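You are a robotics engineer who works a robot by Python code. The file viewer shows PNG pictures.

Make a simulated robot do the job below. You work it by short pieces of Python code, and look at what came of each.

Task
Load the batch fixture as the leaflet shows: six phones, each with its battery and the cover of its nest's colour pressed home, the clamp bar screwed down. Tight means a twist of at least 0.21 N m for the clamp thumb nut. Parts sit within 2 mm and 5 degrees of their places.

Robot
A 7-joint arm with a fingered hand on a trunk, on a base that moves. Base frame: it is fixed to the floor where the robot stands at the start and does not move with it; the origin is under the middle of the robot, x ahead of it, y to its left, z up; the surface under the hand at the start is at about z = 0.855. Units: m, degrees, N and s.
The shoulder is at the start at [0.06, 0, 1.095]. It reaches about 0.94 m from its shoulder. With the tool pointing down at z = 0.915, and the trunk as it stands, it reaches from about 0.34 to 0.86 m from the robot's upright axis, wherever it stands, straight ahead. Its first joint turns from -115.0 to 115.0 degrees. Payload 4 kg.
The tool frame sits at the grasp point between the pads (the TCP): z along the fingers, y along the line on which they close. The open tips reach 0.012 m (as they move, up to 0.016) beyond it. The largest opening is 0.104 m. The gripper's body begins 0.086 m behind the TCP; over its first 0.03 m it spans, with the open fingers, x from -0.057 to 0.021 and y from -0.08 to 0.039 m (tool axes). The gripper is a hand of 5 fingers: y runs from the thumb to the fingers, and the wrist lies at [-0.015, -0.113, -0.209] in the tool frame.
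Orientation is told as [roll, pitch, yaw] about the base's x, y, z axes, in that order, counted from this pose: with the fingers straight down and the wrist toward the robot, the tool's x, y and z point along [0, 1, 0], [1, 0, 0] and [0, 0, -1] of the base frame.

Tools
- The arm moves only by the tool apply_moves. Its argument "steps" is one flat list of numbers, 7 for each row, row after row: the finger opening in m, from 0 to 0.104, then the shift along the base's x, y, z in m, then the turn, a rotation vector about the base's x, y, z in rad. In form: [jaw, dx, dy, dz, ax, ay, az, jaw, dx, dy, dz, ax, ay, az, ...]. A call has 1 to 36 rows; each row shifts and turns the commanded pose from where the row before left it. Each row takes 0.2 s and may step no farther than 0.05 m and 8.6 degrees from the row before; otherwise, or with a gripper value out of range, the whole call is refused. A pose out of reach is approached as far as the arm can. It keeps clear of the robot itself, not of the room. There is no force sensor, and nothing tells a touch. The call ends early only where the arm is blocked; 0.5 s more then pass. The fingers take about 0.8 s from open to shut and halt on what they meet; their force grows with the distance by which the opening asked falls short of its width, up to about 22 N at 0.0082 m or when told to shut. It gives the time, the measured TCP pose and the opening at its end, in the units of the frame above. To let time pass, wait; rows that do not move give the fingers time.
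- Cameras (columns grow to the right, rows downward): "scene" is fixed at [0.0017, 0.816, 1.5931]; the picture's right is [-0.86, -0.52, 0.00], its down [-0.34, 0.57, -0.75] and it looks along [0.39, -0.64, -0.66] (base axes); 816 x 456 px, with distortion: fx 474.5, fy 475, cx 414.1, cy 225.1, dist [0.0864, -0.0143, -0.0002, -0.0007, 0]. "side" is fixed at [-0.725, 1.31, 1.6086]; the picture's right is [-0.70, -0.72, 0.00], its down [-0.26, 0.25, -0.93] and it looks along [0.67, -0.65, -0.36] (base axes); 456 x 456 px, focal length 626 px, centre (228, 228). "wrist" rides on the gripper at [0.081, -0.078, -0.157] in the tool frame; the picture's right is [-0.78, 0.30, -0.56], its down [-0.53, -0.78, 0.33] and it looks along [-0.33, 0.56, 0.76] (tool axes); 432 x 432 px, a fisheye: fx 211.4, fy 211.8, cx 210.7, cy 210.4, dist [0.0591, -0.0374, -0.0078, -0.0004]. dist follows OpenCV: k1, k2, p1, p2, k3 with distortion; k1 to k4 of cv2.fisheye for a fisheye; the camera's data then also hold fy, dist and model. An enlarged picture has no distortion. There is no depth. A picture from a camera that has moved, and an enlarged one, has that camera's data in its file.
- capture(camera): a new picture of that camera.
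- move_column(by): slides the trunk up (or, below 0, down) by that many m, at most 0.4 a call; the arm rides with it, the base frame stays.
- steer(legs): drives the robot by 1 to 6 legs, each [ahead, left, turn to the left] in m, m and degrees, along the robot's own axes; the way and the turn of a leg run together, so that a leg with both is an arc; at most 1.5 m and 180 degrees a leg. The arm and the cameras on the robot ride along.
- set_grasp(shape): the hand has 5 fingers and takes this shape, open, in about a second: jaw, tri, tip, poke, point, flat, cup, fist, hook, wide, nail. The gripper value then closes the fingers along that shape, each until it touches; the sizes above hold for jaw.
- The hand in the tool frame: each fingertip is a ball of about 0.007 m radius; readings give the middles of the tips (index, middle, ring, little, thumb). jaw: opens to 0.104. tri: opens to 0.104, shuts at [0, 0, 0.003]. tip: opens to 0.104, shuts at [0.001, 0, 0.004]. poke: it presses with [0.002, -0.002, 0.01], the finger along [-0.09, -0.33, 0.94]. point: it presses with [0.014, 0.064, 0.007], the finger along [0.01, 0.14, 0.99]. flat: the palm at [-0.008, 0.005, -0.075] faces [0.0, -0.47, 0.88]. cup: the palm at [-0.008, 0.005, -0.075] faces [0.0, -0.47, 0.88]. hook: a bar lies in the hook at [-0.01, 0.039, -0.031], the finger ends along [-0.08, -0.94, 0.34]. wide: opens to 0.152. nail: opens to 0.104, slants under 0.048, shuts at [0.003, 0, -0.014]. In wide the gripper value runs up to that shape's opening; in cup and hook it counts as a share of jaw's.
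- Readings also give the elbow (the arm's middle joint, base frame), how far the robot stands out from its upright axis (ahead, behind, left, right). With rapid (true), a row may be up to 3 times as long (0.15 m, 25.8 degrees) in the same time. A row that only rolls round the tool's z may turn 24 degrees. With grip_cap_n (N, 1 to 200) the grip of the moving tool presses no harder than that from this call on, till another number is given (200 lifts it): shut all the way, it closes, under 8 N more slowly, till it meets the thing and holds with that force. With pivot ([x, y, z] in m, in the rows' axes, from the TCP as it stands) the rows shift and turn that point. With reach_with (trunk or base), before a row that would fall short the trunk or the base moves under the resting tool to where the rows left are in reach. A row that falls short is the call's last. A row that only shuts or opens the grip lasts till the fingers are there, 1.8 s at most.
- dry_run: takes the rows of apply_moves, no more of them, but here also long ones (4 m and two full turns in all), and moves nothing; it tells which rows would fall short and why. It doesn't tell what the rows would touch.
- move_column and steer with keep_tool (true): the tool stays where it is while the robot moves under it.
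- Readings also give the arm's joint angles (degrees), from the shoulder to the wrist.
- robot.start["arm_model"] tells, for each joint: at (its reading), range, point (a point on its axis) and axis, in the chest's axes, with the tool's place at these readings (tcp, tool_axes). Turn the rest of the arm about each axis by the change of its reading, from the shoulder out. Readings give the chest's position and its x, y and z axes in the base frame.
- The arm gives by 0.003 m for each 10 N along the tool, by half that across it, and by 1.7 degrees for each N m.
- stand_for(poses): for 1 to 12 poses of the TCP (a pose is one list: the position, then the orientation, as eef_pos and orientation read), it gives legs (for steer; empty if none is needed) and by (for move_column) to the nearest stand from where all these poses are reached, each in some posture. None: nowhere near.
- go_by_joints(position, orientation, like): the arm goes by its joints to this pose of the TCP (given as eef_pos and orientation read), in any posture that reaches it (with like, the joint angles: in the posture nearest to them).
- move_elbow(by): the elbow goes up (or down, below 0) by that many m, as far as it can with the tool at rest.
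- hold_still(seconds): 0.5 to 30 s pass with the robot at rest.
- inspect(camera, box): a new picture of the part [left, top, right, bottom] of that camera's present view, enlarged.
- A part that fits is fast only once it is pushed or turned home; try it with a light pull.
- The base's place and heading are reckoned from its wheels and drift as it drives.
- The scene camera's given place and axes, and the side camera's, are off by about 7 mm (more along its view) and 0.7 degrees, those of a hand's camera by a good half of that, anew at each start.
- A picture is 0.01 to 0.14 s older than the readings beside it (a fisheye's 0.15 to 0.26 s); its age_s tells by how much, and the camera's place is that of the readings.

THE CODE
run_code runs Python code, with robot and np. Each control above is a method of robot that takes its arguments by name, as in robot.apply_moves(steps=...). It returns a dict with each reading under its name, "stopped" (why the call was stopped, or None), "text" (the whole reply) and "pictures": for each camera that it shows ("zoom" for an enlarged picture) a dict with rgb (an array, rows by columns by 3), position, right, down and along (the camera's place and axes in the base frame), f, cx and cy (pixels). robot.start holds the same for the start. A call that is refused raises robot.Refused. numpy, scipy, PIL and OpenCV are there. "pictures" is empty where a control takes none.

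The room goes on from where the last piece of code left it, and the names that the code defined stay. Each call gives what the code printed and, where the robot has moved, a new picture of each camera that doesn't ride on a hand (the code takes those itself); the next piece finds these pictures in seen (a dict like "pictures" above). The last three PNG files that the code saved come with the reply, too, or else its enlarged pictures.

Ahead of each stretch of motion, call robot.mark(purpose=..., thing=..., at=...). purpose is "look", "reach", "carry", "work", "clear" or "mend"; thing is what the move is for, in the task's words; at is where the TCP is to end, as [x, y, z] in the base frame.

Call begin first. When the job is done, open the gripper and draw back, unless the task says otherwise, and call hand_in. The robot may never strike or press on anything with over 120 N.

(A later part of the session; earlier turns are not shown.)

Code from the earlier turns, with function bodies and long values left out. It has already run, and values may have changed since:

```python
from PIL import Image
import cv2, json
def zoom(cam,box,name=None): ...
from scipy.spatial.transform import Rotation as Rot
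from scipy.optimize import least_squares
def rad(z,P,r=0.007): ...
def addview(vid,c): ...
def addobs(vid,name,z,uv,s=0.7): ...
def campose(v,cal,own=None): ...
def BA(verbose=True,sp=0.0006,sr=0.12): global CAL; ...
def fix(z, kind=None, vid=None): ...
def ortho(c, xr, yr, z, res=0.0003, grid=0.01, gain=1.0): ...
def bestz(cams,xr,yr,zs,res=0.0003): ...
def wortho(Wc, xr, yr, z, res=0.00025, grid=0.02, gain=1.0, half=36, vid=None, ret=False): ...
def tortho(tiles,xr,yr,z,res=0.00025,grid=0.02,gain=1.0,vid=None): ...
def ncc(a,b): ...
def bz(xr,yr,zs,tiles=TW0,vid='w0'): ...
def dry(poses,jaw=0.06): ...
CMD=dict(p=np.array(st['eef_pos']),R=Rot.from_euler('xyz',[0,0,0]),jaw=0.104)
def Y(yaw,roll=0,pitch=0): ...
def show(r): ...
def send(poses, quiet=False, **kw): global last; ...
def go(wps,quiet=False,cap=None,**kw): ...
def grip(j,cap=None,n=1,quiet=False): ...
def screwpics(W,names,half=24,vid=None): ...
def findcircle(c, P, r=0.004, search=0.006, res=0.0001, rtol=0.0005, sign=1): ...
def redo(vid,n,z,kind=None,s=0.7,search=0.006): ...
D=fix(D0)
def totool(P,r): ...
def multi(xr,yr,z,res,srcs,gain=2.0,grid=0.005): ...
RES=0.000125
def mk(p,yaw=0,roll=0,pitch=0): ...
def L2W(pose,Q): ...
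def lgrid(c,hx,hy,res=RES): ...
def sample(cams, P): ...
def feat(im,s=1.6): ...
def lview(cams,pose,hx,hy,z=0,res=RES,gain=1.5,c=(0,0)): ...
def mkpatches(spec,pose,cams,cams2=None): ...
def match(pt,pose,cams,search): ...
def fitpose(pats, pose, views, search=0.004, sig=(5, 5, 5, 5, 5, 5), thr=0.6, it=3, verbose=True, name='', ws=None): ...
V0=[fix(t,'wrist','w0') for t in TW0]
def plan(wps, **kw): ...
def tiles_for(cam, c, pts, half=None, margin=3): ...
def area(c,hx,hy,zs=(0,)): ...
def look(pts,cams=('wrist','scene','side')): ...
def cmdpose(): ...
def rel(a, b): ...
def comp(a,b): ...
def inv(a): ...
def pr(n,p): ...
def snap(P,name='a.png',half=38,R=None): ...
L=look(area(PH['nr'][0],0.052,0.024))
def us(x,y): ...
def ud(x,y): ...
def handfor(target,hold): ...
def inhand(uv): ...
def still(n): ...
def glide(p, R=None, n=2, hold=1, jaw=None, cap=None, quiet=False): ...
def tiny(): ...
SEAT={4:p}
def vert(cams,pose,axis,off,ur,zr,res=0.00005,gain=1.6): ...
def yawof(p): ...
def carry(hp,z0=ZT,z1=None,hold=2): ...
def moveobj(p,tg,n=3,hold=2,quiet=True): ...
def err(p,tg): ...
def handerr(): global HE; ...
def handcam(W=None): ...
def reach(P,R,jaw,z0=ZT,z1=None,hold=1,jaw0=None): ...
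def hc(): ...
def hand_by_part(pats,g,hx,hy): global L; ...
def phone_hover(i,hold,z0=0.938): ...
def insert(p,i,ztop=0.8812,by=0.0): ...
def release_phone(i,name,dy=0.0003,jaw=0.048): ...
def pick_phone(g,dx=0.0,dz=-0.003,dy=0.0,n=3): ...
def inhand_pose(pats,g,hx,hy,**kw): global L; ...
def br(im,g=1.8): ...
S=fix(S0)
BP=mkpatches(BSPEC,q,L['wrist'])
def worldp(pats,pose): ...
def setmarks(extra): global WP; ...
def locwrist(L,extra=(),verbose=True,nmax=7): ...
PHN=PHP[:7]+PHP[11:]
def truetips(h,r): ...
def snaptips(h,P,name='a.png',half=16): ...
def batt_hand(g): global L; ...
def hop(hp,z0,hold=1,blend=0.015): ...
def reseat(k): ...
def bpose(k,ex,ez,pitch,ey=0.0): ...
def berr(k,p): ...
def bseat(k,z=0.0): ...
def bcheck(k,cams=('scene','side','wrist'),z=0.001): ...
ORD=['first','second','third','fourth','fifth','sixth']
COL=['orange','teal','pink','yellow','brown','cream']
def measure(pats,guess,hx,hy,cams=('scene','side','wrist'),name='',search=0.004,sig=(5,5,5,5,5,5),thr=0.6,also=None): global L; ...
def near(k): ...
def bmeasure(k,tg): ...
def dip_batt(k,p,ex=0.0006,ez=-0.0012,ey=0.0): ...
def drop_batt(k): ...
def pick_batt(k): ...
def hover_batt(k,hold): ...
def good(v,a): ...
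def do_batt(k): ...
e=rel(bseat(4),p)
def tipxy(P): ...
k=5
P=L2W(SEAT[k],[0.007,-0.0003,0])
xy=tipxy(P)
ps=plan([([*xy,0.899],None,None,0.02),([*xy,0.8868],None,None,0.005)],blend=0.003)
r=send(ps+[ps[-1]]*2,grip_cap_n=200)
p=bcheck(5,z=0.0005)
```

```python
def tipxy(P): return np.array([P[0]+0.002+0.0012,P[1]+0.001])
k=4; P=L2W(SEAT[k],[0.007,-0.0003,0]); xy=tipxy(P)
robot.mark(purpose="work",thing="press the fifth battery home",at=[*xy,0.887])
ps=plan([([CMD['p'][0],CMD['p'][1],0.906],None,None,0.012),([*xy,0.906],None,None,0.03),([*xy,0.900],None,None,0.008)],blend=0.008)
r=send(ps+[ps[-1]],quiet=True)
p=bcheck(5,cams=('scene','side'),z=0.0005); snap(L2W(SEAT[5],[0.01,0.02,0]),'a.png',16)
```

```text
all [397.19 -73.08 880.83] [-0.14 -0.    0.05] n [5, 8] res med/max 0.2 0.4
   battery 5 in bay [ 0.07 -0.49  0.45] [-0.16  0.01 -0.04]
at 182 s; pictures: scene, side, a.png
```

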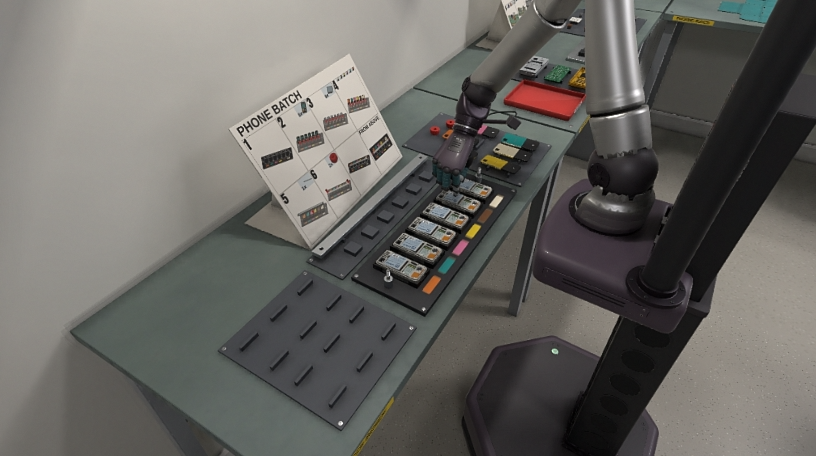

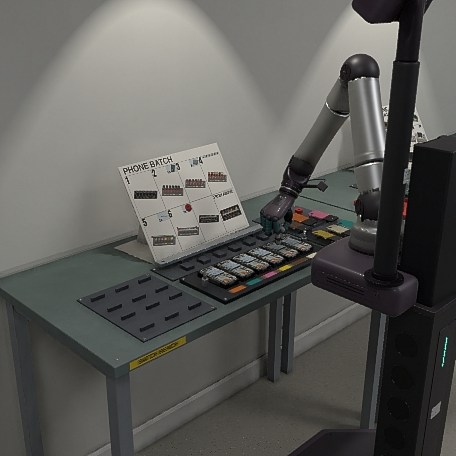

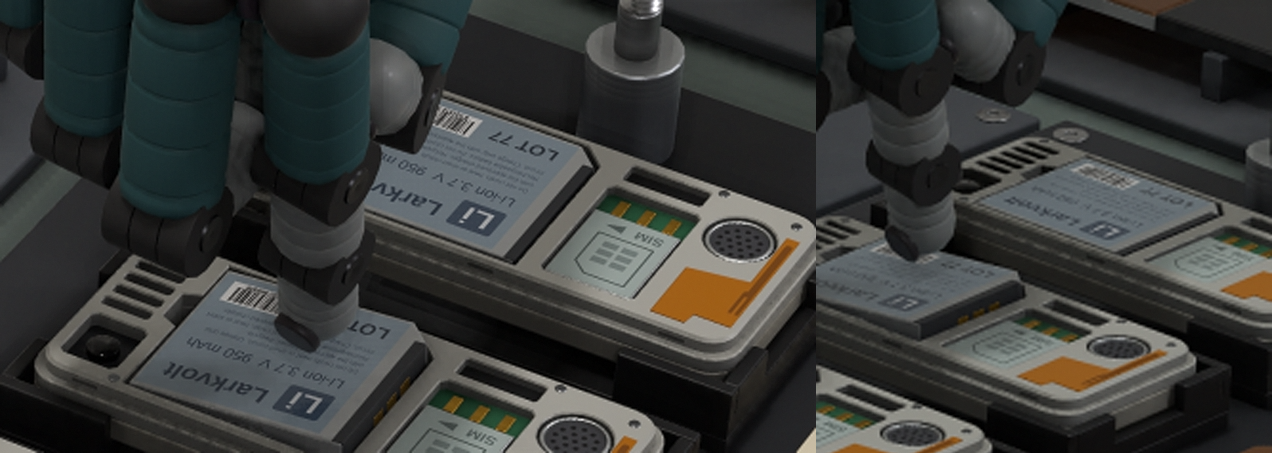

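```python
def press_seq(xy,zp,up,nxt=None,zhov=None):
    ps=plan([([*xy,zp+0.010],None,None,0.008),([*xy,zp],None,None,0.005)],blend=0.001) if CMD['p'][2]>zp+0.0105 else plan([([*xy,zp],None,None,0.005)])
    r=send(ps+[ps[-1]]*2,quiet=True); print('  pressed: eef-cmd z %.1f mm'%((r['eef_pos'][2]-zp)*1e3),r['stopped'])
for k in (4,3,2,1,0):
    xy=tipxy(L2W(SEAT[k],[0.007,-0.0003,0]))
    robot.mark(purpose="work",thing="press the %s battery home"%ORD[k],at=[*xy,0.887])
    if k==4: ps=plan([([*xy,0.8868],None,None,0.005)])
    else: ps=plan([([CMD['p'][0],CMD['p'][1],0.906],None,None,0.012),([*xy,0.906],None,None,0.03),([*xy,0.896],None,None,0.009),([*xy,0.8868],None,None,0.005)],blend=0.008)
    r=send(ps+[ps[-1]]*2,quiet=True); print(k,'eef-cmd',((np.array(r['eef_pos'])-CMD['p'])*1e3).round(1),r['stopped'])
robot.mark(purpose="clear",thing="first battery",at=[0.40,0.235,0.935])
r=go([([CMD['p'][0],CMD['p'][1],0.91],None,None,0.015),([0.40,0.235,0.935],None,None)],blend=0.01,quiet=True)
for k in range(6):
    SEAT[k]=measure(PHN,SEAT[k],0.052,0.024,cams=('scene','side'),name='seat%d'%k,sig=(2,2,0.05,0.05,0.05,2))
    q=fitpose(BP,bseat(k,0.0005),[L['scene'],L['side']],ws=[1e-4,3e-4],verbose=False); pr('   battery %d'%k,rel(bseat(k),q))
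z=zoom('scene',[370,165,506,285],'a.png')
```

```text
4 eef-cmd [-1.6  2.   4. ] None
3 eef-cmd [-2.1  0.5  4. ] None
2 eef-cmd [-2.2  3.2  4.5] None
1 eef-cmd [-1.6  3.5  4.3] None
0 eef-cmd [-1.5  3.   4.8] None
seat0 all [384.89 246.82 880.41] [ 0.01 -0.01  0.04] n [10, 7] res med/max 0.6 1.4
   battery 0 [ 0.02 -0.29  0.57] [-0.13 -0.01  0.21]
seat1 all [384.42 182.76 880.4 ] [ 0.02 -0.01 -0.03] n [8, 7] res med/max 0.6 1.6
   battery 1 [ 0.08 -0.28  0.49] [-0.05  0.03 -0.69]
seat2 all [385.06 118.95 880.32] [0.02 0.   0.17] n [10, 7] res med/max 0.6 1.9
   battery 2 [ 0.04 -0.2   0.6 ] [-0.01  0.05  0.35]
seat3 all [384.83  56.03 880.43] [ 0.02 -0.03 -0.02] n [9, 8] res med/max 0.6 2.1
   battery 3 [ 0.14 -0.42  0.4 ] [-0.01  0.04  0.23]
seat4 all [384.48  -8.12 880.36] [ 0.02 -0.05  0.01] n [8, 8] res med/max 0.7 2.4
   battery 4 [ 0.12 -0.36  0.42] [-0.12  0.04  0.77]
seat5 all [384.47 -72.83 880.38] [ 0.02 -0.03 -0.07] n [8, 8] res med/max 0.7 2.4
   battery 5 [ 0.11 -0.33  0.45] [-0.09 -0.02  0.17]
at 195 s; pictures: scene, side, a.png
```

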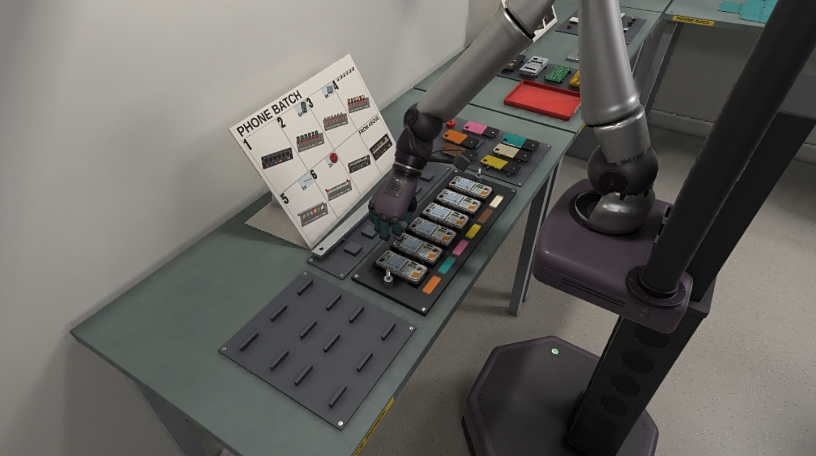

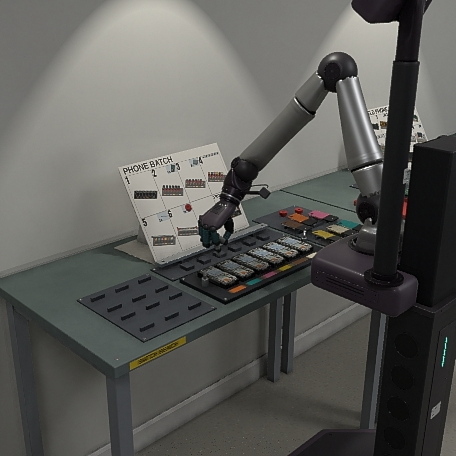

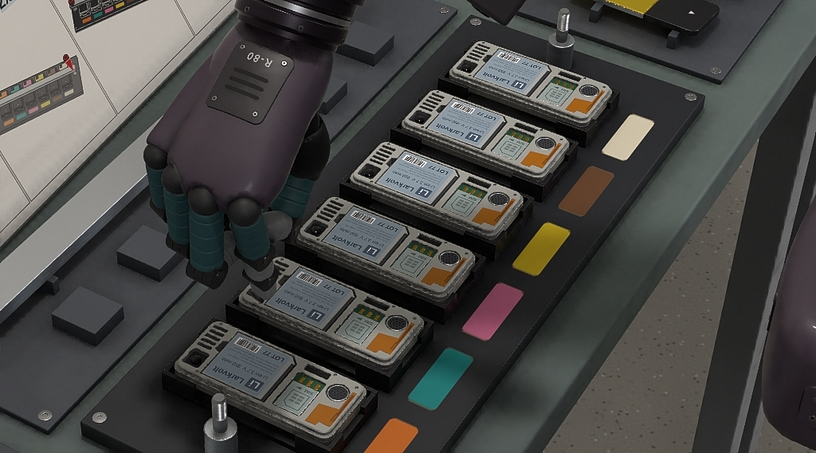

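```python
print('cream',bz((0.315,0.408),(-0.304,-0.268),np.arange(0.867,0.874,0.0001)),'brown',bz((0.44,0.535),(-0.23,-0.194),np.arange(0.867,0.874,0.0001)))
print('nut',bz((0.595,0.612),(-0.288,-0.27),np.arange(0.868,0.876,0.0001)))
cv=mk([0.361,-0.2865,0.8706])
def ticks(im,hx,hy,res,step=0.005,c=(0,0)):
    for x in np.arange(np.ceil((c[0]-hx)/step)*step,c[0]+hx,step):
        v=int(round((c[0]+hx-x)/res)); cv2.line(im,(0,v),(8,v),(255,255,0),1); cv2.putText(im,'%d'%round(x*1000),(9,v+4),0,0.35,(255,255,0),1)
    for y in np.arange(np.ceil((c[1]-hy)/step)*step,c[1]+hy,step):
        u=int(round((c[1]+hy-y)/res)); cv2.line(im,(u,0),(u,8),(255,255,0),1); cv2.putText(im,'%d'%round(y*1000),(u-10,20),0,0.35,(255,255,0),1)
    return im
cb=mk([0.4885,-0.2117,0.8706])
Image.fromarray(np.hstack([ticks(lview(V,c,0.056,0.028,res=0.0001,gain=1.7),0.056,0.028,0.0001) for V,c in ((V0,cv),([S],cv),(V0,cb))])).save('a.png')
Image.fromarray(np.vstack([vert([D],cb,'y',0.0225,(-0.056,0.056),(-0.016,0.004),res=0.00008,gain=2),vert([S],cb,'y',0.0225,(-0.056,0.056),(-0.016,0.004),res=0.00008,gain=2)])).save('b.png')
```

```text
cream (np.float64(0.8702), np.float64(0.91)) brown (np.float64(0.8706), np.float64(0.95))
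nut (np.float64(0.8714), np.float64(0.97))
at 195 s; pictures: a.png, b.png
```

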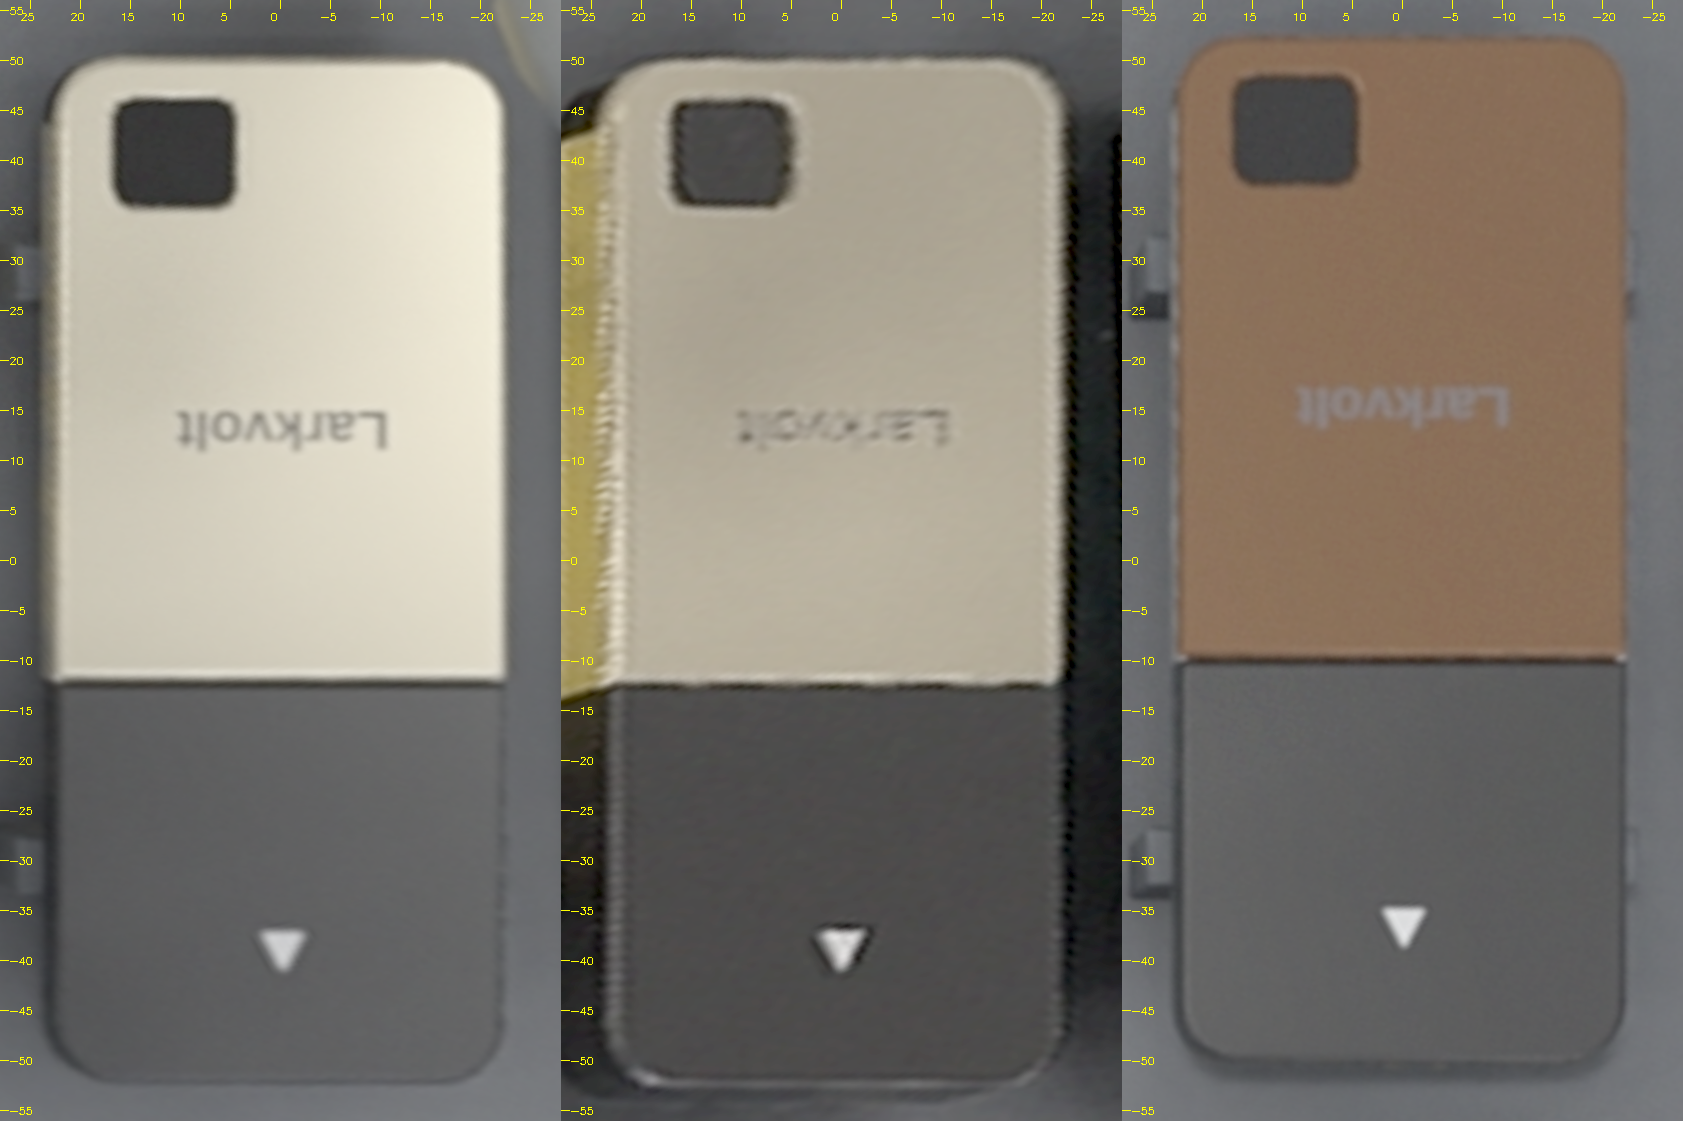

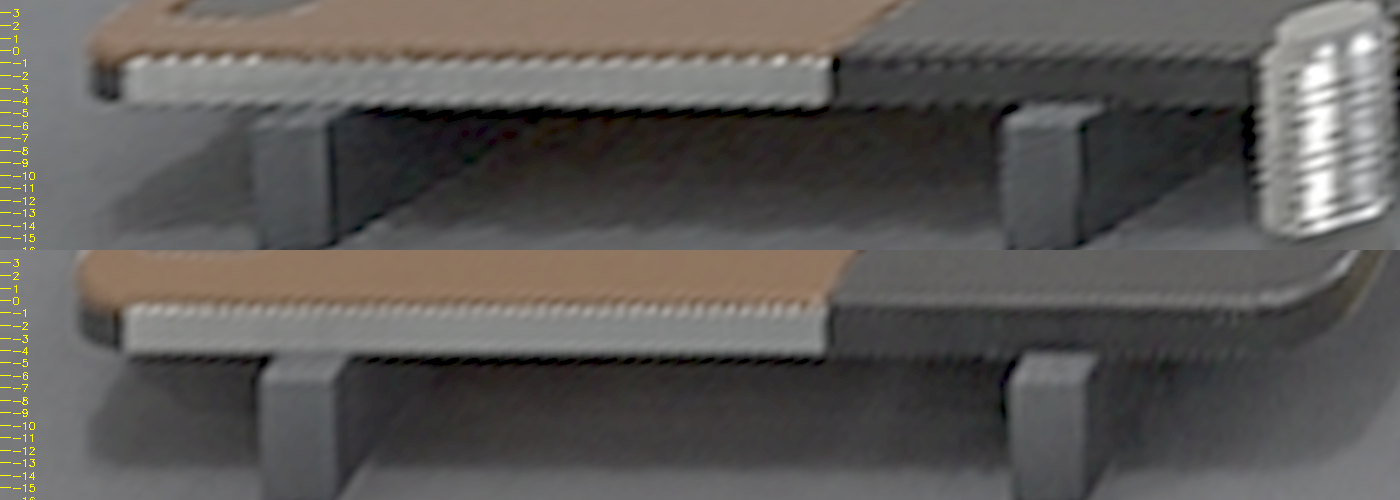

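```python
def gfeat(im): return feat(np.repeat(im.max(2,keepdims=True),3,2))
def match(pt,pose,cams,search):
    n=int(round(search/RES)); pad=16
    if 'edge' in pt:
        # straight edge along y (edge='x') or along x (edge='y'); returns the point on it
        hx,hy=((n+pad)*RES,pt['hy']) if pt['edge']=='x' else (pt['hx'],(n+pad)*RES)
        im,ok=sample(cams,L2W(pose,lgrid(pt['c'],hx,hy)))
        if pt['edge']=='y': im=im.transpose(1,0,2); ok=ok.T
        if ok.mean()<0.98: return None
        g=cv2.GaussianBlur(im.max(2),(0,0),2.0); d=(g[:-2]-g[2:])*pt['sign']; pr_=np.median(d,1)[pad-1:-pad+1]
        i=int(pr_.argmax())
        if i in (0,len(pr_)-1) or pr_[i]<pt.get('min',2.5): return None
        each=d[pad-1+max(0,i-8):pad+i+8].argmax(0)
        if np.percentile(np.abs(each-np.median(each)),85)>2.5: return None
        di=0.5*(pr_[i-1]-pr_[i+1])/(pr_[i-1]-2*pr_[i]+pr_[i+1]); o=(i+di-n)*RES
        return L2W(pose,pt['c']-(np.array([o,0,0]) if pt['edge']=='x' else np.array([0,o,0]))),0.9
    nx,ny=(pt['t'].shape[0]-1)//2,(pt['t'].shape[1]-1)//2
    im,ok=sample(cams,L2W(pose,lgrid(pt['c'],(nx+n+pad)*RES,(ny+n+pad)*RES)))
    if ok[n+pad:-n-pad,n+pad:-n-pad].mean()<0.98: return None
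    s=cv2.matchTemplate((gfeat if pt.get('gray') else feat)(im)[pad:-pad,pad:-pad].copy(),pt['t'].copy(),cv2.TM_CCOEFF_NORMED)
    i,j=np.unravel_index(s.argmax(),s.shape)
    if i in(0,s.shape[0]-1) or j in (0,s.shape[1]-1): return None
    di=0.5*(s[i-1,j]-s[i+1,j])/(s[i-1,j]-2*s[i,j]+s[i+1,j]); dj=0.5*(s[i,j-1]-s[i,j+1])/(s[i,j-1]-2*s[i,j]+s[i,j+1])
    return L2W(pose,pt['c']-np.array([i+di-n,j+dj-n,0])*RES),s[i,j]
def fitpose(pats,pose,views,search=0.004,sig=(5,5,5,5,5,5),thr=0.6,it=3,verbose=True,name='',ws=None):
    p0=pose; sg=np.array(sig,float)*np.r_[[1e-3]*3,[np.pi/180]*3]; x=np.zeros(6); e=[]
    def mkp(x): return (p0[0]+x[:3],Rot.from_rotvec(x[3:])*p0[1])
    for k in range(it):
        obs=[]
        for vi,cams in enumerate(views):
            for pi,pt in enumerate(pats):
                m=match(pt,pose,cams,search if k==0 else max(0.0015,search/(1+k)))
                if m is not None and m[1]>thr:
                    d=m[0]-cams[0]['position']; d=d/np.linalg.norm(d); M=np.eye(3)-np.outer(d,d)
                    if 'edge' in pt:
                        nn=np.cross(d,pose[1].apply([0,1,0] if pt['edge']=='x' else [1,0,0])); nn/=np.linalg.norm(nn); M=np.outer(nn,nn)
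                    obs.append((vi,pi,cams[0]['position'],M/(0.0001 if ws is None else ws[vi]),m[1]))
        if not obs: print(name,'no match'); return None
        C=np.array([pats[o[1]]['c'] for o in obs]); O=np.array([o[2] for o in obs]); MM=np.array([o[3] for o in obs])
        def res(x): return np.einsum('nij,nj->ni',MM,L2W(mkp(x),C)-O).ravel()
        if k==0: x=least_squares(lambda x:np.r_[res(x),x/sg],x,x_scale=1e-3,loss='soft_l1',f_scale=3).x
        x=least_squares(lambda x:np.r_[res(x),x/sg],x,x_scale=1e-3,loss='cauchy',f_scale=4 if k==0 else 1.5).x; pose=mkp(x)
    e=np.linalg.norm(res(x).reshape(-1,3),axis=1)
    if verbose: print(name,(pose[0]*1e3).round(2),pose[1].as_euler('xyz',degrees=True).round(2),'n',[sum(o[0]==v for o in obs) for v in range(len(views))],'res med/max',np.median(e).round(1),e.max().round(1))
    fitpose.obs=[(o[0],o[1],round(float(o[4]),2),round(float(ee),1)) for o,ee in zip(obs,e)]
    return pose
cb=mk([0.4896,-0.2118,0.8705]); cv=mk([0.3600,-0.2866,0.8704])
def gpatch(pose,cams,x,y,hx,hy):
    c=np.array([x,y,0])*1e-3; pad=24
    return dict(c=c,hx=hx*1e-3,hy=hy*1e-3,gray=True,t=gfeat(sample(cams,L2W(pose,lgrid(c,hx*1e-3+pad*RES,hy*1e-3+pad*RES)))[0])[pad:-pad,pad:-pad])
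EDG=[dict(c=np.array([-0.0110,y,0]),hx=0,hy=0.004,edge='x',sign=1) for y in (-0.016,-0.007,0.007,0.016)]
CG=[gpatch(cb,V0,-37.7,0,4.5,4.5),gpatch(cv,V0,41.8,10.6,7,7.7)]+EDG
CV={}
for n,(x,y,a,ro) in {'orange':(0.5165,-0.276,-4.5,-3),'teal':(0.3635,-0.3495,1.5,0),'pink':(0.4885,-0.3525,1.5,0),'yellow':(0.366,-0.218,-3,2),'brown':(0.4896,-0.2118,0,0),'cream':(0.36,-0.2866,0,0)}.items():
    CV[n]=fitpose(CG,mk([x,y,0.8695],a,ro),[V0,[S],[D]],ws=[1e-4,1e-4,2e-4],name=n,search=0.005,it=4)
Image.fromarray(np.vstack([np.hstack([lview(V,CV[n],0.056,0.028,res=0.0002,gain=1.7) for n in CV]) for V in (V0,[S])])).save('a.png')
```

```text
orange [ 518.01 -277.32  868.44] [-3.93 -0.49 -3.8 ] n [6, 6, 6] res med/max 1.0 2.9
teal [ 364.37 -351.42  868.27] [-5.52  0.05  1.4 ] n [5, 6, 3] res med/max 0.6 6.2
pink [ 489.91 -355.57  868.34] [-3.3  -0.15  2.46] n [2, 6, 6] res med/max 0.9 1.6
yellow [ 365.66 -218.5   868.41] [ 4.81  0.07 -2.84] n [6, 6, 6] res med/max 0.7 4.4
brown [ 489.77 -211.71  870.72] [-0.83 -0.24  0.15] n [6, 5, 6] res med/max 1.0 3.3
cream [ 360.11 -286.96  869.97] [0.83 0.03 0.27] n [6, 6, 6] res med/max 0.9 5.4
at 195 s; pictures: a.png
```

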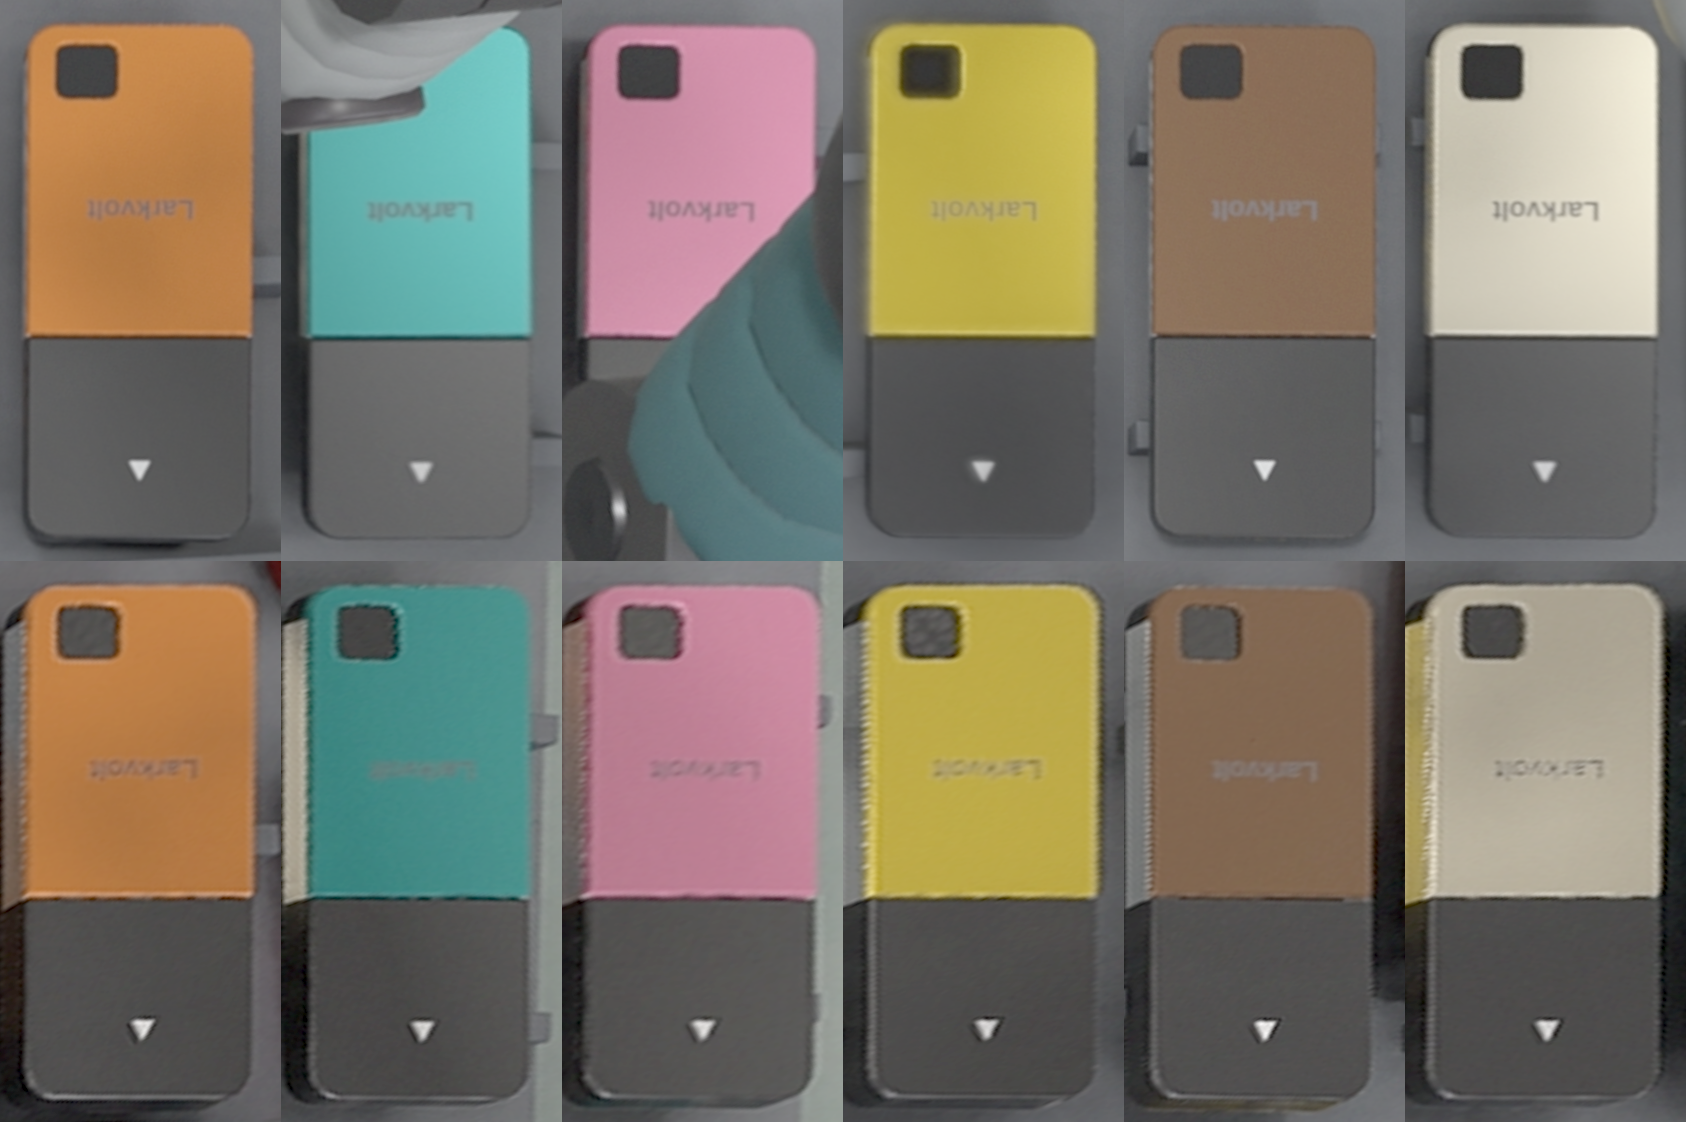

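```python
for n,ro in {'orange':-4.3,'teal':-4.5,'pink':-4.3,'yellow':4.5,'brown':0,'cream':0}.items():
    a=CV[n][1].as_euler('xyz',degrees=True)
    CV[n]=fitpose(CG,mk(CV[n][0],a[2],ro,a[1] if n=='orange' else 0),[V0,[S],[D]],ws=[1e-4,1e-4,2e-4],name=n,search=0.002,sig=(3,3,3,0.25 if ro else 0.05,0.5 if n=='orange' else 0.1,2))
CP={n:CG+mkpatches([(14.1,5,0,3.5,6.5),(14.1,-5,0,3.5,6.5)],CV[n],V0) for n in CV}
CMARK=lambda n:[p for p in CP[n] if 'edge' not in p]
n='orange'; g=CV[n]; CZ=0.0015; DD={'orange':0.026}
P=L2W(g,[DD[n],0,CZ]); Rg=g[1]*Y(90)
robot.mark(purpose="reach",thing="orange cover",at=P.tolist())
r=robot.set_grasp(shape="tri"); last=r; CMD['jaw']=0.104
ps=plan([([P[0]+0.001,P[1],0.935],Rg,0.052),(P+[0.001,0,0.014],None,None,0.02)],blend=0.03)
r=send(ps+[ps[-1]]*3)
setmarks([(CMARK(m),CV[m]) for m in CV if m!=n])
p=measure(CP[n],g,0.052,0.024,sig=(2,2,2,0.3,1,2)); h=handerr(); pr('rel',rel(h,p)); print(fitpose.obs)
snaptips(h,P,half=18)
Image.fromarray(lview(L['wloc'],p,0.056,0.05,res=0.00015)).save('b.png')
```

```text
orange [ 518.01 -277.28  868.45] [-4.22 -0.53 -3.89] n [6, 6, 6] res med/max 1.1 2.6
teal [ 364.37 -351.39  868.23] [-4.67  0.03  1.55] n [5, 6, 3] res med/max 0.5 6.4
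pink [ 489.86 -355.5   868.43] [-4.14 -0.04  2.13] n [2, 6, 6] res med/max 1.0 2.0
yellow [ 365.67 -218.48  868.41] [ 4.58  0.01 -2.86] n [6, 6, 6] res med/max 0.6 4.4
brown [ 489.78 -211.72  870.65] [-0.   -0.07  0.14] n [6, 5, 6] res med/max 1.4 3.4
cream [ 360.11 -286.98  869.98] [ 0.01 -0.01  0.14] n [6, 6, 6] res med/max 1.0 5.2
t 201.0 pos [0.544, -0.2796, 0.8844] ori [-0.5, 4.1, 86.4] w 0.0515 stopped None | cmd [ 0.5449 -0.2789  0.8842] [-0.53  4.22 86.07] 0.052
  tips [[0.0079, 0.0324, 0.0035], [-0.0096, 0.0328, 0.0035], [-0.0251, -0.0073, -0.0545], [-0.0356, -0.0079, -0.062], [-0.0008, -0.034, 0.0026]] q [39.7, 61.4, 4.2, 56.2, 23.8, 82.1, -131.2] chest [0.0013, -0.0004, 1.0945]
  wrist cam off [-0.91 -0.76  0.08] [ 0.08 -0.02  0.01] marks 10 med/max 0.6 5.9
 all [ 517.82 -277.32  868.91] [-4.35 -0.6  -4.18] n [6, 7, 5] res med/max 1.3 5.7
   hand-cmd [-2.   -1.25 -0.63] [ 0.17 -0.3   0.43]
rel [  2.35  25.45 -14.15] [ -0.32   0.27 -90.7 ]
[(0, 0, 0.95, 0.5), (0, 1, 0.97, 0.7), (0, 4, 0.9, 5.7), (0, 5, 0.9, 1.7), (0, 6, 0.72, 0.4), (0, 7, 0.76, 1.6), (1, 0, 0.98, 1.9), (1, 2, 0.9, 0.5), (1, 3, 0.9, 0.5), (1, 4, 0.9, 1.2), (1, 5, 0.9, 1.2), (1, 6, 0.85, 1.0), (1, 7, 0.81, 1.4), (2, 0, 0.91, 0.1), (2, 2, 0.9, 1.8), (2, 3, 0.9, 1.8), (2, 4, 0.9, 1.9), (2, 5, 0.9, 2.0)]
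at 201 s; pictures: scene, side, a.png, b.png
```

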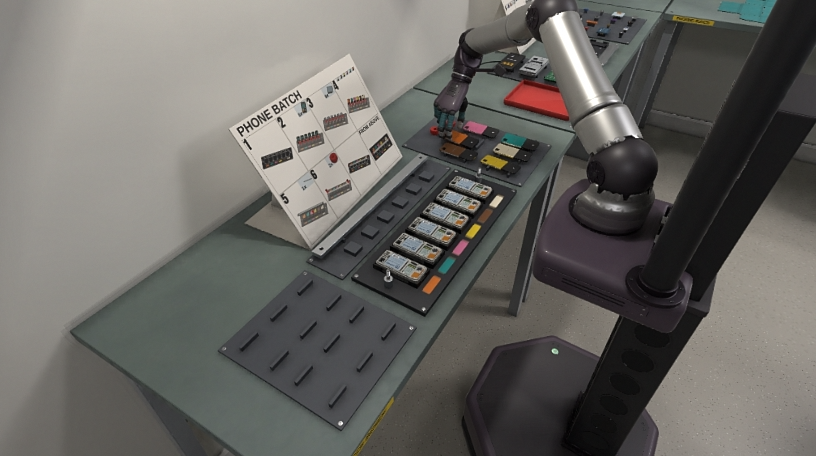

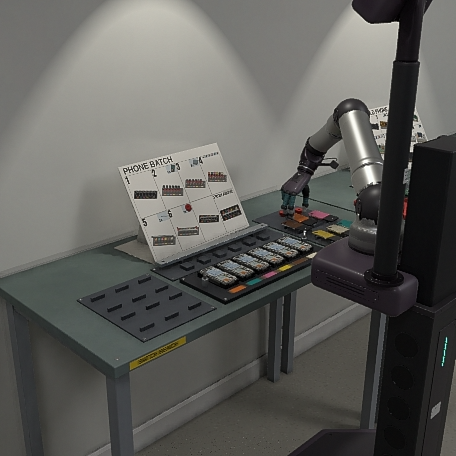

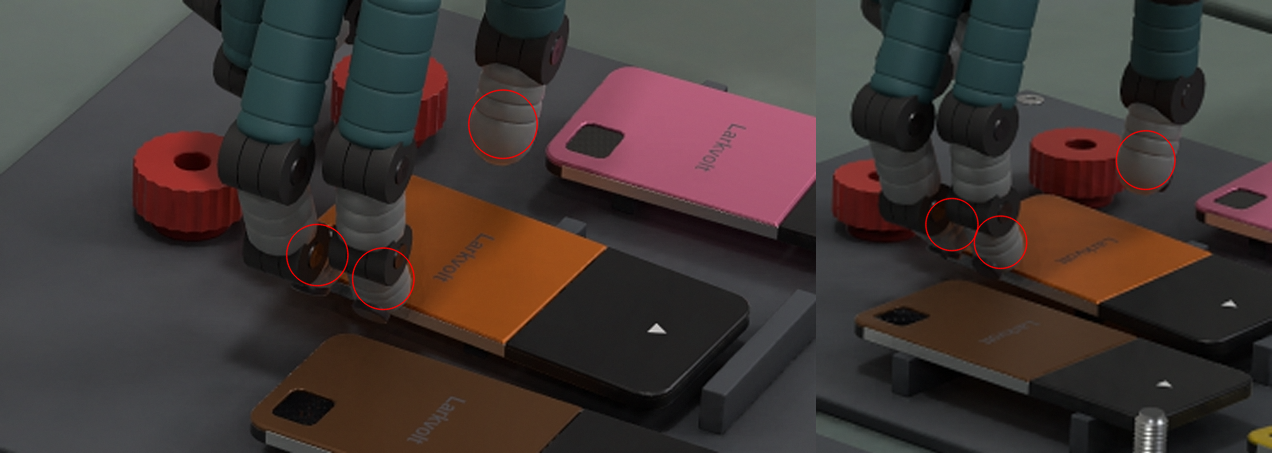

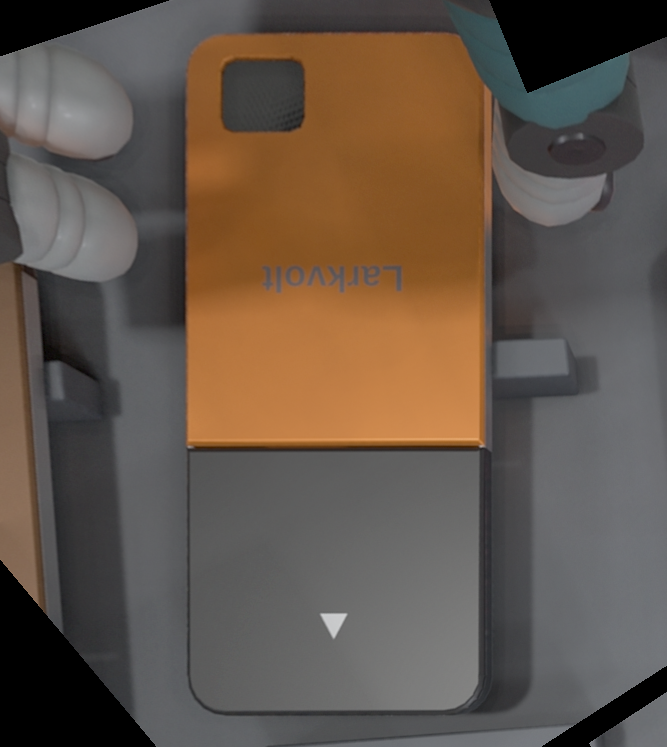

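```python
import inspect as _i
_match=match
def match(pt,pose,cams,search):
    if 'edge' not in pt: return _match(pt,pose,cams,search)
    n=int(round(search/RES)); pad=20
    hx,hy=((n+pad)*RES,pt['hy']) if pt['edge']=='x' else (pt['hx'],(n+pad)*RES)
    im,ok=sample(cams,L2W(pose,lgrid(pt['c'],hx,hy)))
    if pt['edge']=='y': im=im.transpose(1,0,2); ok=ok.T
    if ok.mean()<0.98: return None
    g=cv2.GaussianBlur(im.max(2),(0,0),pt.get('s',3.5)); d=(g[:-2]-g[2:])*pt['sign']; pr_=np.median(d,1)[pad-1:-pad+1]
    i=int(pr_.argmax())
    if i in (0,len(pr_)-1) or pr_[i]<pt.get('min',2.0): return None
    each=d[pad-1+max(0,i-12):pad+i+12].argmax(0)
    if np.percentile(np.abs(each-np.median(each)),85)>3: return None
    di=0.5*(pr_[i-1]-pr_[i+1])/(pr_[i-1]-2*pr_[i]+pr_[i+1]); o=(i+di-n)*RES
    return L2W(pose,pt['c']-(np.array([o,0,0]) if pt['edge']=='x' else np.array([0,o,0]))),0.9
p=fitpose(CP[n],p,[L['wloc'],L['scene'],L['side']],ws=[1e-4,1e-4,3e-4],sig=(2,2,2,0.3,1,2)); print(fitpose.obs)
CV[n]=p
CP[n]=CG+mkpatches([(14.1,5,0,3.5,6.5),(14.1,-5,0,3.5,6.5)],p,L['wloc'])
P=L2W(p,[DD[n],0,CZ])
r=glide(CMD['p']+P-h[0],n=3,hold=3,quiet=True)
p=measure(CP[n],p,0.052,0.024,sig=(2,2,2,0.3,1,2)); h=handerr(); pr('rel',rel(h,p)); snaptips(h,P,half=16)
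```

```text
[ 517.84 -277.32  868.89] [-4.47 -0.61 -4.15] n [8, 7, 5] res med/max 1.5 4.7
[(0, 0, 0.95, 0.9), (0, 1, 0.97, 0.8), (0, 2, 0.9, 4.7), (0, 3, 0.9, 4.5), (0, 4, 0.9, 3.8), (0, 5, 0.9, 3.4), (0, 6, 0.72, 0.4), (0, 7, 0.76, 1.5), (1, 0, 0.98, 2.0), (1, 2, 0.9, 1.0), (1, 3, 0.9, 1.0), (1, 4, 0.9, 1.6), (1, 5, 0.9, 1.4), (1, 6, 0.85, 1.0), (1, 7, 0.82, 1.2), (2, 0, 0.91, 0.2), (2, 2, 0.9, 1.9), (2, 3, 0.9, 1.9), (2, 4, 0.9, 1.9), (2, 5, 0.9, 1.9)]
  wrist cam off [-1.94 -0.    0.82] [ 0.13 -0.14 -0.  ] marks 9 med/max 0.7 6.1
 all [ 517.93 -277.37  868.65] [-4.5  -0.44 -4.18] n [8, 5, 5] res med/max 1.4 4.4
   hand-cmd [-1.83 -0.62  0.2 ] [ 0.13 -0.27  0.41]
rel [-0.32 26.06 -2.51] [ -0.44   0.4  -90.67]
at 202 s; pictures: scene, side, a.png
```

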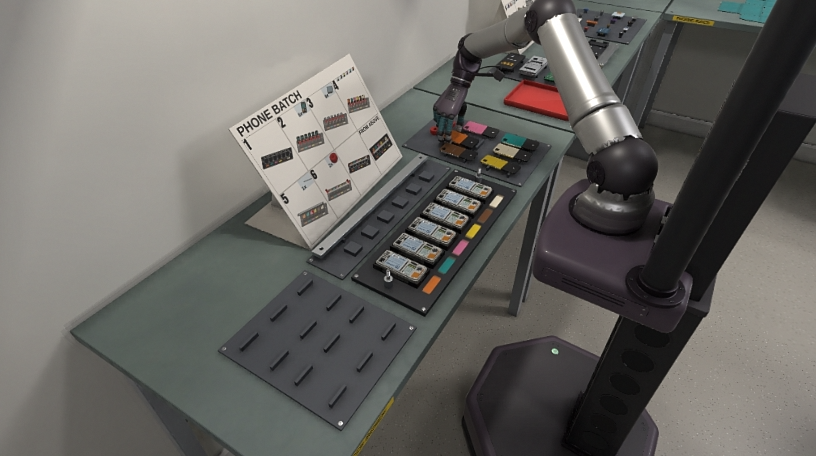

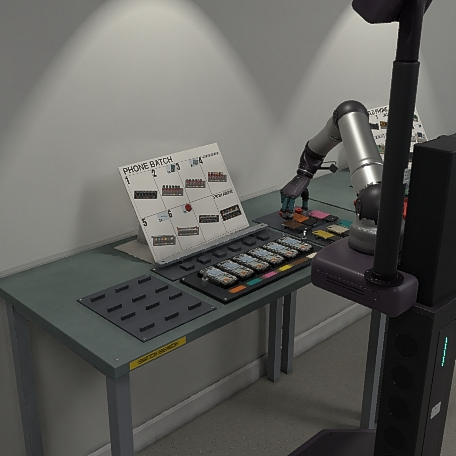

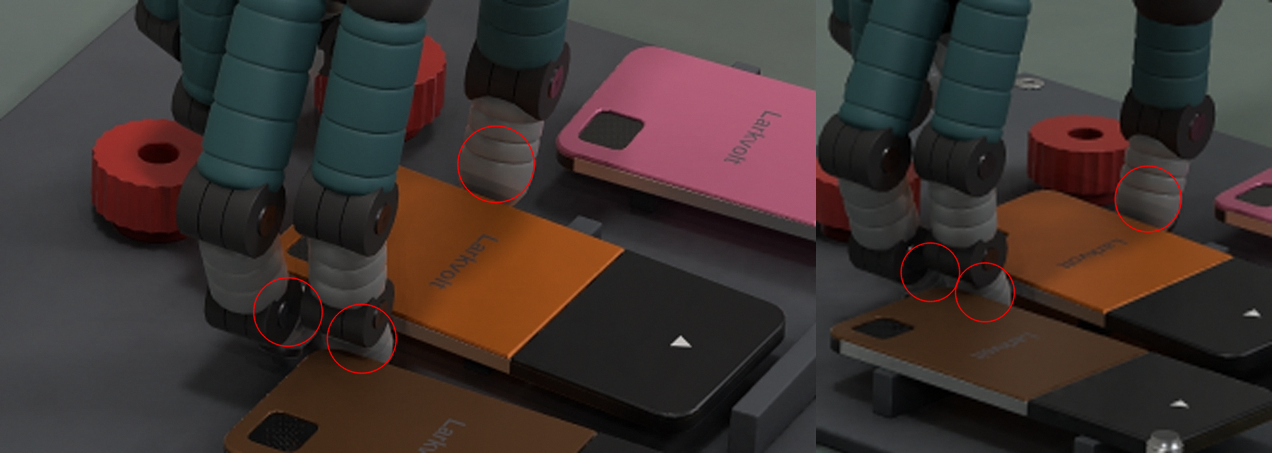

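```python
for V in ('wloc','scene','side'):
    print(V,[None if m is None else (rel(p,(m[0],p[1]))[0]*1e3-pt['c']*1e3)[:2].round(2).tolist() for pt in CP[n] for m in [match(pt,p,L[V],0.0015)]])
r=glide(CMD['p']+[0,-0.0003,-0.0007],n=1,hold=1,quiet=True)
r=grip(0.0,cap=9)
p=measure(CP[n],p,0.052,0.024); h=handerr(); hold=rel(h,p); pr('true hold',hold); snaptips(h,P,half=16)
```

```text
wloc [[-0.11, 0.12], [0.11, -0.01], [0.46, -0.0], [0.43, -0.0], [0.36, 0.0], [0.34, -0.0], [0.04, 0.04], [0.03, 0.02]]
scene [[0.1, -0.47], [-0.19, 0.36], [-0.05, -0.0], [-0.07, 0.0], [-0.13, 0.0], [-0.11, -0.0], [-0.05, 0.28], [0.38, -1.16]]
side [[0.21, -0.28], [0.12, -0.02], [-0.78, -0.0], [-0.81, 0.0], [-0.84, -0.0], [-0.79, 0.0], [-1.0, 0.88], None]
t 204.3 pos [0.5439, -0.2782, 0.87] ori [-0.5, 4.1, 86.4] w 0.0403 stopped None | cmd [ 0.5458 -0.2781  0.8706] [-0.53  4.22 86.07] 0.0
  tips [[0.0084, 0.0261, 0.0041], [-0.0095, 0.0269, 0.0033], [-0.0252, -0.0068, -0.0611], [-0.0361, -0.0082, -0.0663], [0.0, -0.0289, 0.003]] q [39.6, 62.4, 4.3, 56.3, 23.7, 81.0, -131.5] chest [0.0013, -0.0005, 1.0945]
  wrist cam off [-2.01  0.09  0.85] [ 0.13 -0.15 -0.01] marks 9 med/max 0.7 6.1
 all [ 517.59 -276.87  869.04] [-4.97 -0.36 -2.78] n [8, 5, 5] res med/max 1.6 7.1
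   hand-cmd [-1.88 -0.24  1.04] [ 0.13 -0.28  0.4 ]
true hold [ 0.07 26.38 -2.22] [ -0.89   0.39 -89.25]
at 204 s; pictures: scene, side, a.png
```

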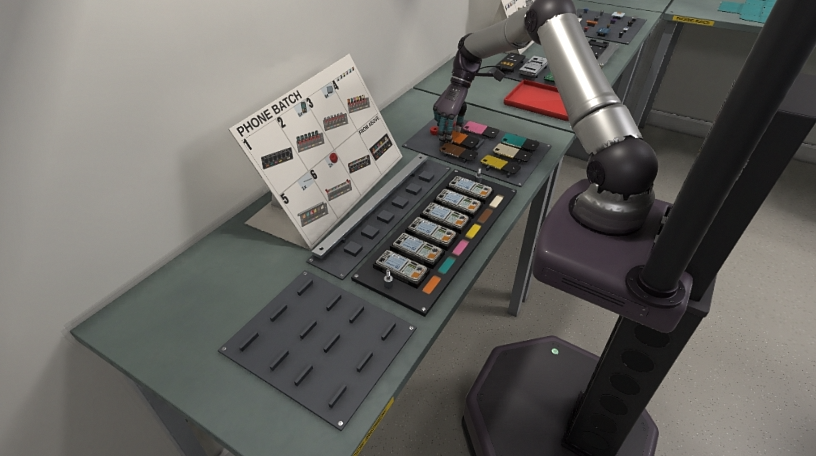

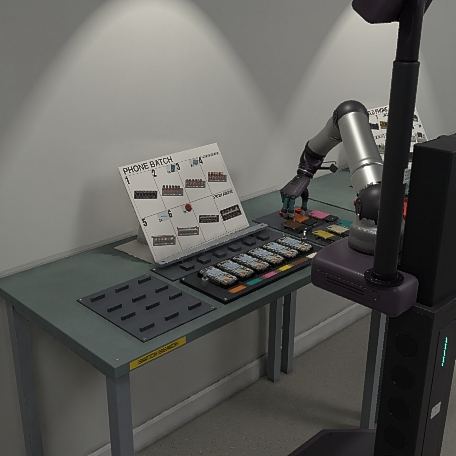

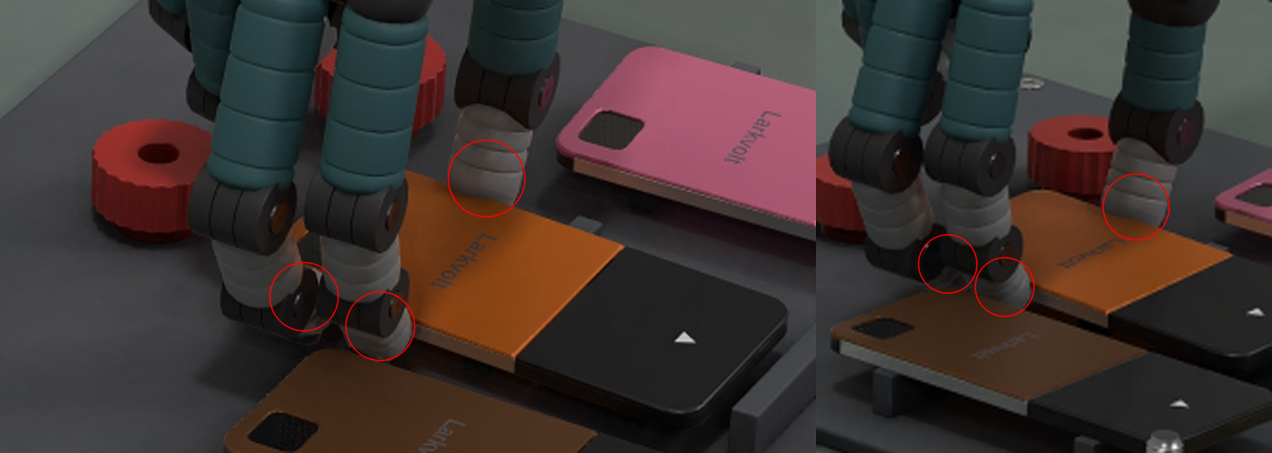

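```python
for e_ in EDG: e_['c'][0]=-0.01045; e_['c'][2]=-0.00072
p=fitpose(CP[n],p,[L['wloc'],L['scene'],L['side']],ws=[1e-4,1e-4,3e-4]); hold=rel(h,p); pr('true hold',hold)
CY=-0.0001; CH=0.0020   # seated cover top over the phone's top
def cpose(k,z,dx=0,dy=0,pitch=0): return (L2W(SEAT[k],[dx,CY+dy,CH+z]),SEAT[k][1]*Y(0,0,pitch))
def cerr(k,p):
    e=rel(cpose(k,0),p); v=e[0]*1e3; a=e[1].as_euler('xyz',degrees=True); print('   cover vs seat',v.round(2),a.round(2)); return v,a
DONE={}
def marks_now(k):
    ex=[]
    for j in range(6):
        if j==k: continue
        ex+= [(CMARK(COL[j]),DONE[j])] if j in DONE else [(PHN,SEAT[j]),(BP,(L2W(SEAT[j],[0.01268,-0.0002,0.0005]),SEAT[j][1]))] if False else [(PHN,SEAT[j])]
    setmarks(ex)
k=0
robot.mark(purpose="carry",thing="orange cover to the phone in the orange nest",at=[0.411,SEAT[0][0][1],0.886])
tg=cpose(k,0.0075); hp=handfor(tg,hold); hp=(hp[0]-[-0.0012,-0.0015,0.001],hp[1])
wps=[(CMD['p']+[0,0,0.008],None,None,0.01),([CMD['p'][0],CMD['p'][1],0.935],None,None,0.025),([hp[0][0],hp[0][1],0.935],hp[1],None),(hp[0],None,None,0.018)]
ps=plan(wps,blend=0.025); r=send(ps+[ps[-1]]*3)
marks_now(k)
p=measure(CP[n],tg,0.052,0.024,search=0.006); cerr(k,p); h=handerr(); pr('true hold',rel(h,p)); print(fitpose.obs)
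snaptips(h,CMD['p']+[-0.015,0,0],half=22)
Image.fromarray(lview(L['wloc'],p,0.062,0.045,res=0.00015)).save('b.png')
```

```text
[ 517.51 -276.89  869.11] [-5.14 -0.49 -2.8 ] n [8, 5, 5] res med/max 0.8 7.0
true hold [ 0.03 26.45 -2.16] [ -1.06   0.26 -89.29]
t 209.9 pos [0.4098, 0.2488, 0.8908] ori [-0.2, -0.9, 89.4] w 0.0396 stopped None | cmd [0.4125 0.2478 0.8912] [-0.26 -1.07 89.33] 0.0
  tips [[0.0088, 0.0268, 0.0038], [-0.0095, 0.0269, 0.0033], [-0.025, -0.0033, -0.0667], [-0.037, -0.005, -0.0705], [0.0011, -0.0292, 0.0038]] q [1.5, 35.6, 25.9, 113.4, 47.7, 28.7, -112.8] chest [0.0012, 0.0015, 1.095]
  wrist cam off [-0.96  0.05  1.31] [0.1  0.08 0.03] marks 13 med/max 0.6 1.8
 all [383.59 248.49 887.01] [ 0.09 -1.72 -0.91] n [8, 6, 5] res med/max 0.9 2.3
   cover vs seat [-1.29  1.78  4.6 ] [ 0.08 -1.71 -0.95]
   hand-cmd [-2.43  0.38 -1.14] [-0.14 -0.22  0.07]
true hold [-0.05 26.53 -2.82] [ -0.85  -1.24 -90.28]
[(0, 0, 0.96, 1.4), (0, 1, 0.94, 0.9), (0, 2, 0.9, 2.3), (0, 3, 0.9, 1.8), (0, 4, 0.9, 1.1), (0, 5, 0.9, 0.7), (0, 6, 0.98, 0.5), (0, 7, 0.98, 0.5), (1, 0, 0.96, 1.6), (1, 2, 0.9, 1.1), (1, 3, 0.9, 0.1), (1, 4, 0.9, 1.5), (1, 5, 0.9, 1.3), (1, 7, 0.68, 1.2), (2, 0, 0.97, 0.8), (2, 2, 0.9, 0.9), (2, 3, 0.9, 0.9), (2, 4, 0.9, 0.8), (2, 5, 0.9, 0.8)]
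at 210 s; pictures: scene, side, a.png, b.png
```

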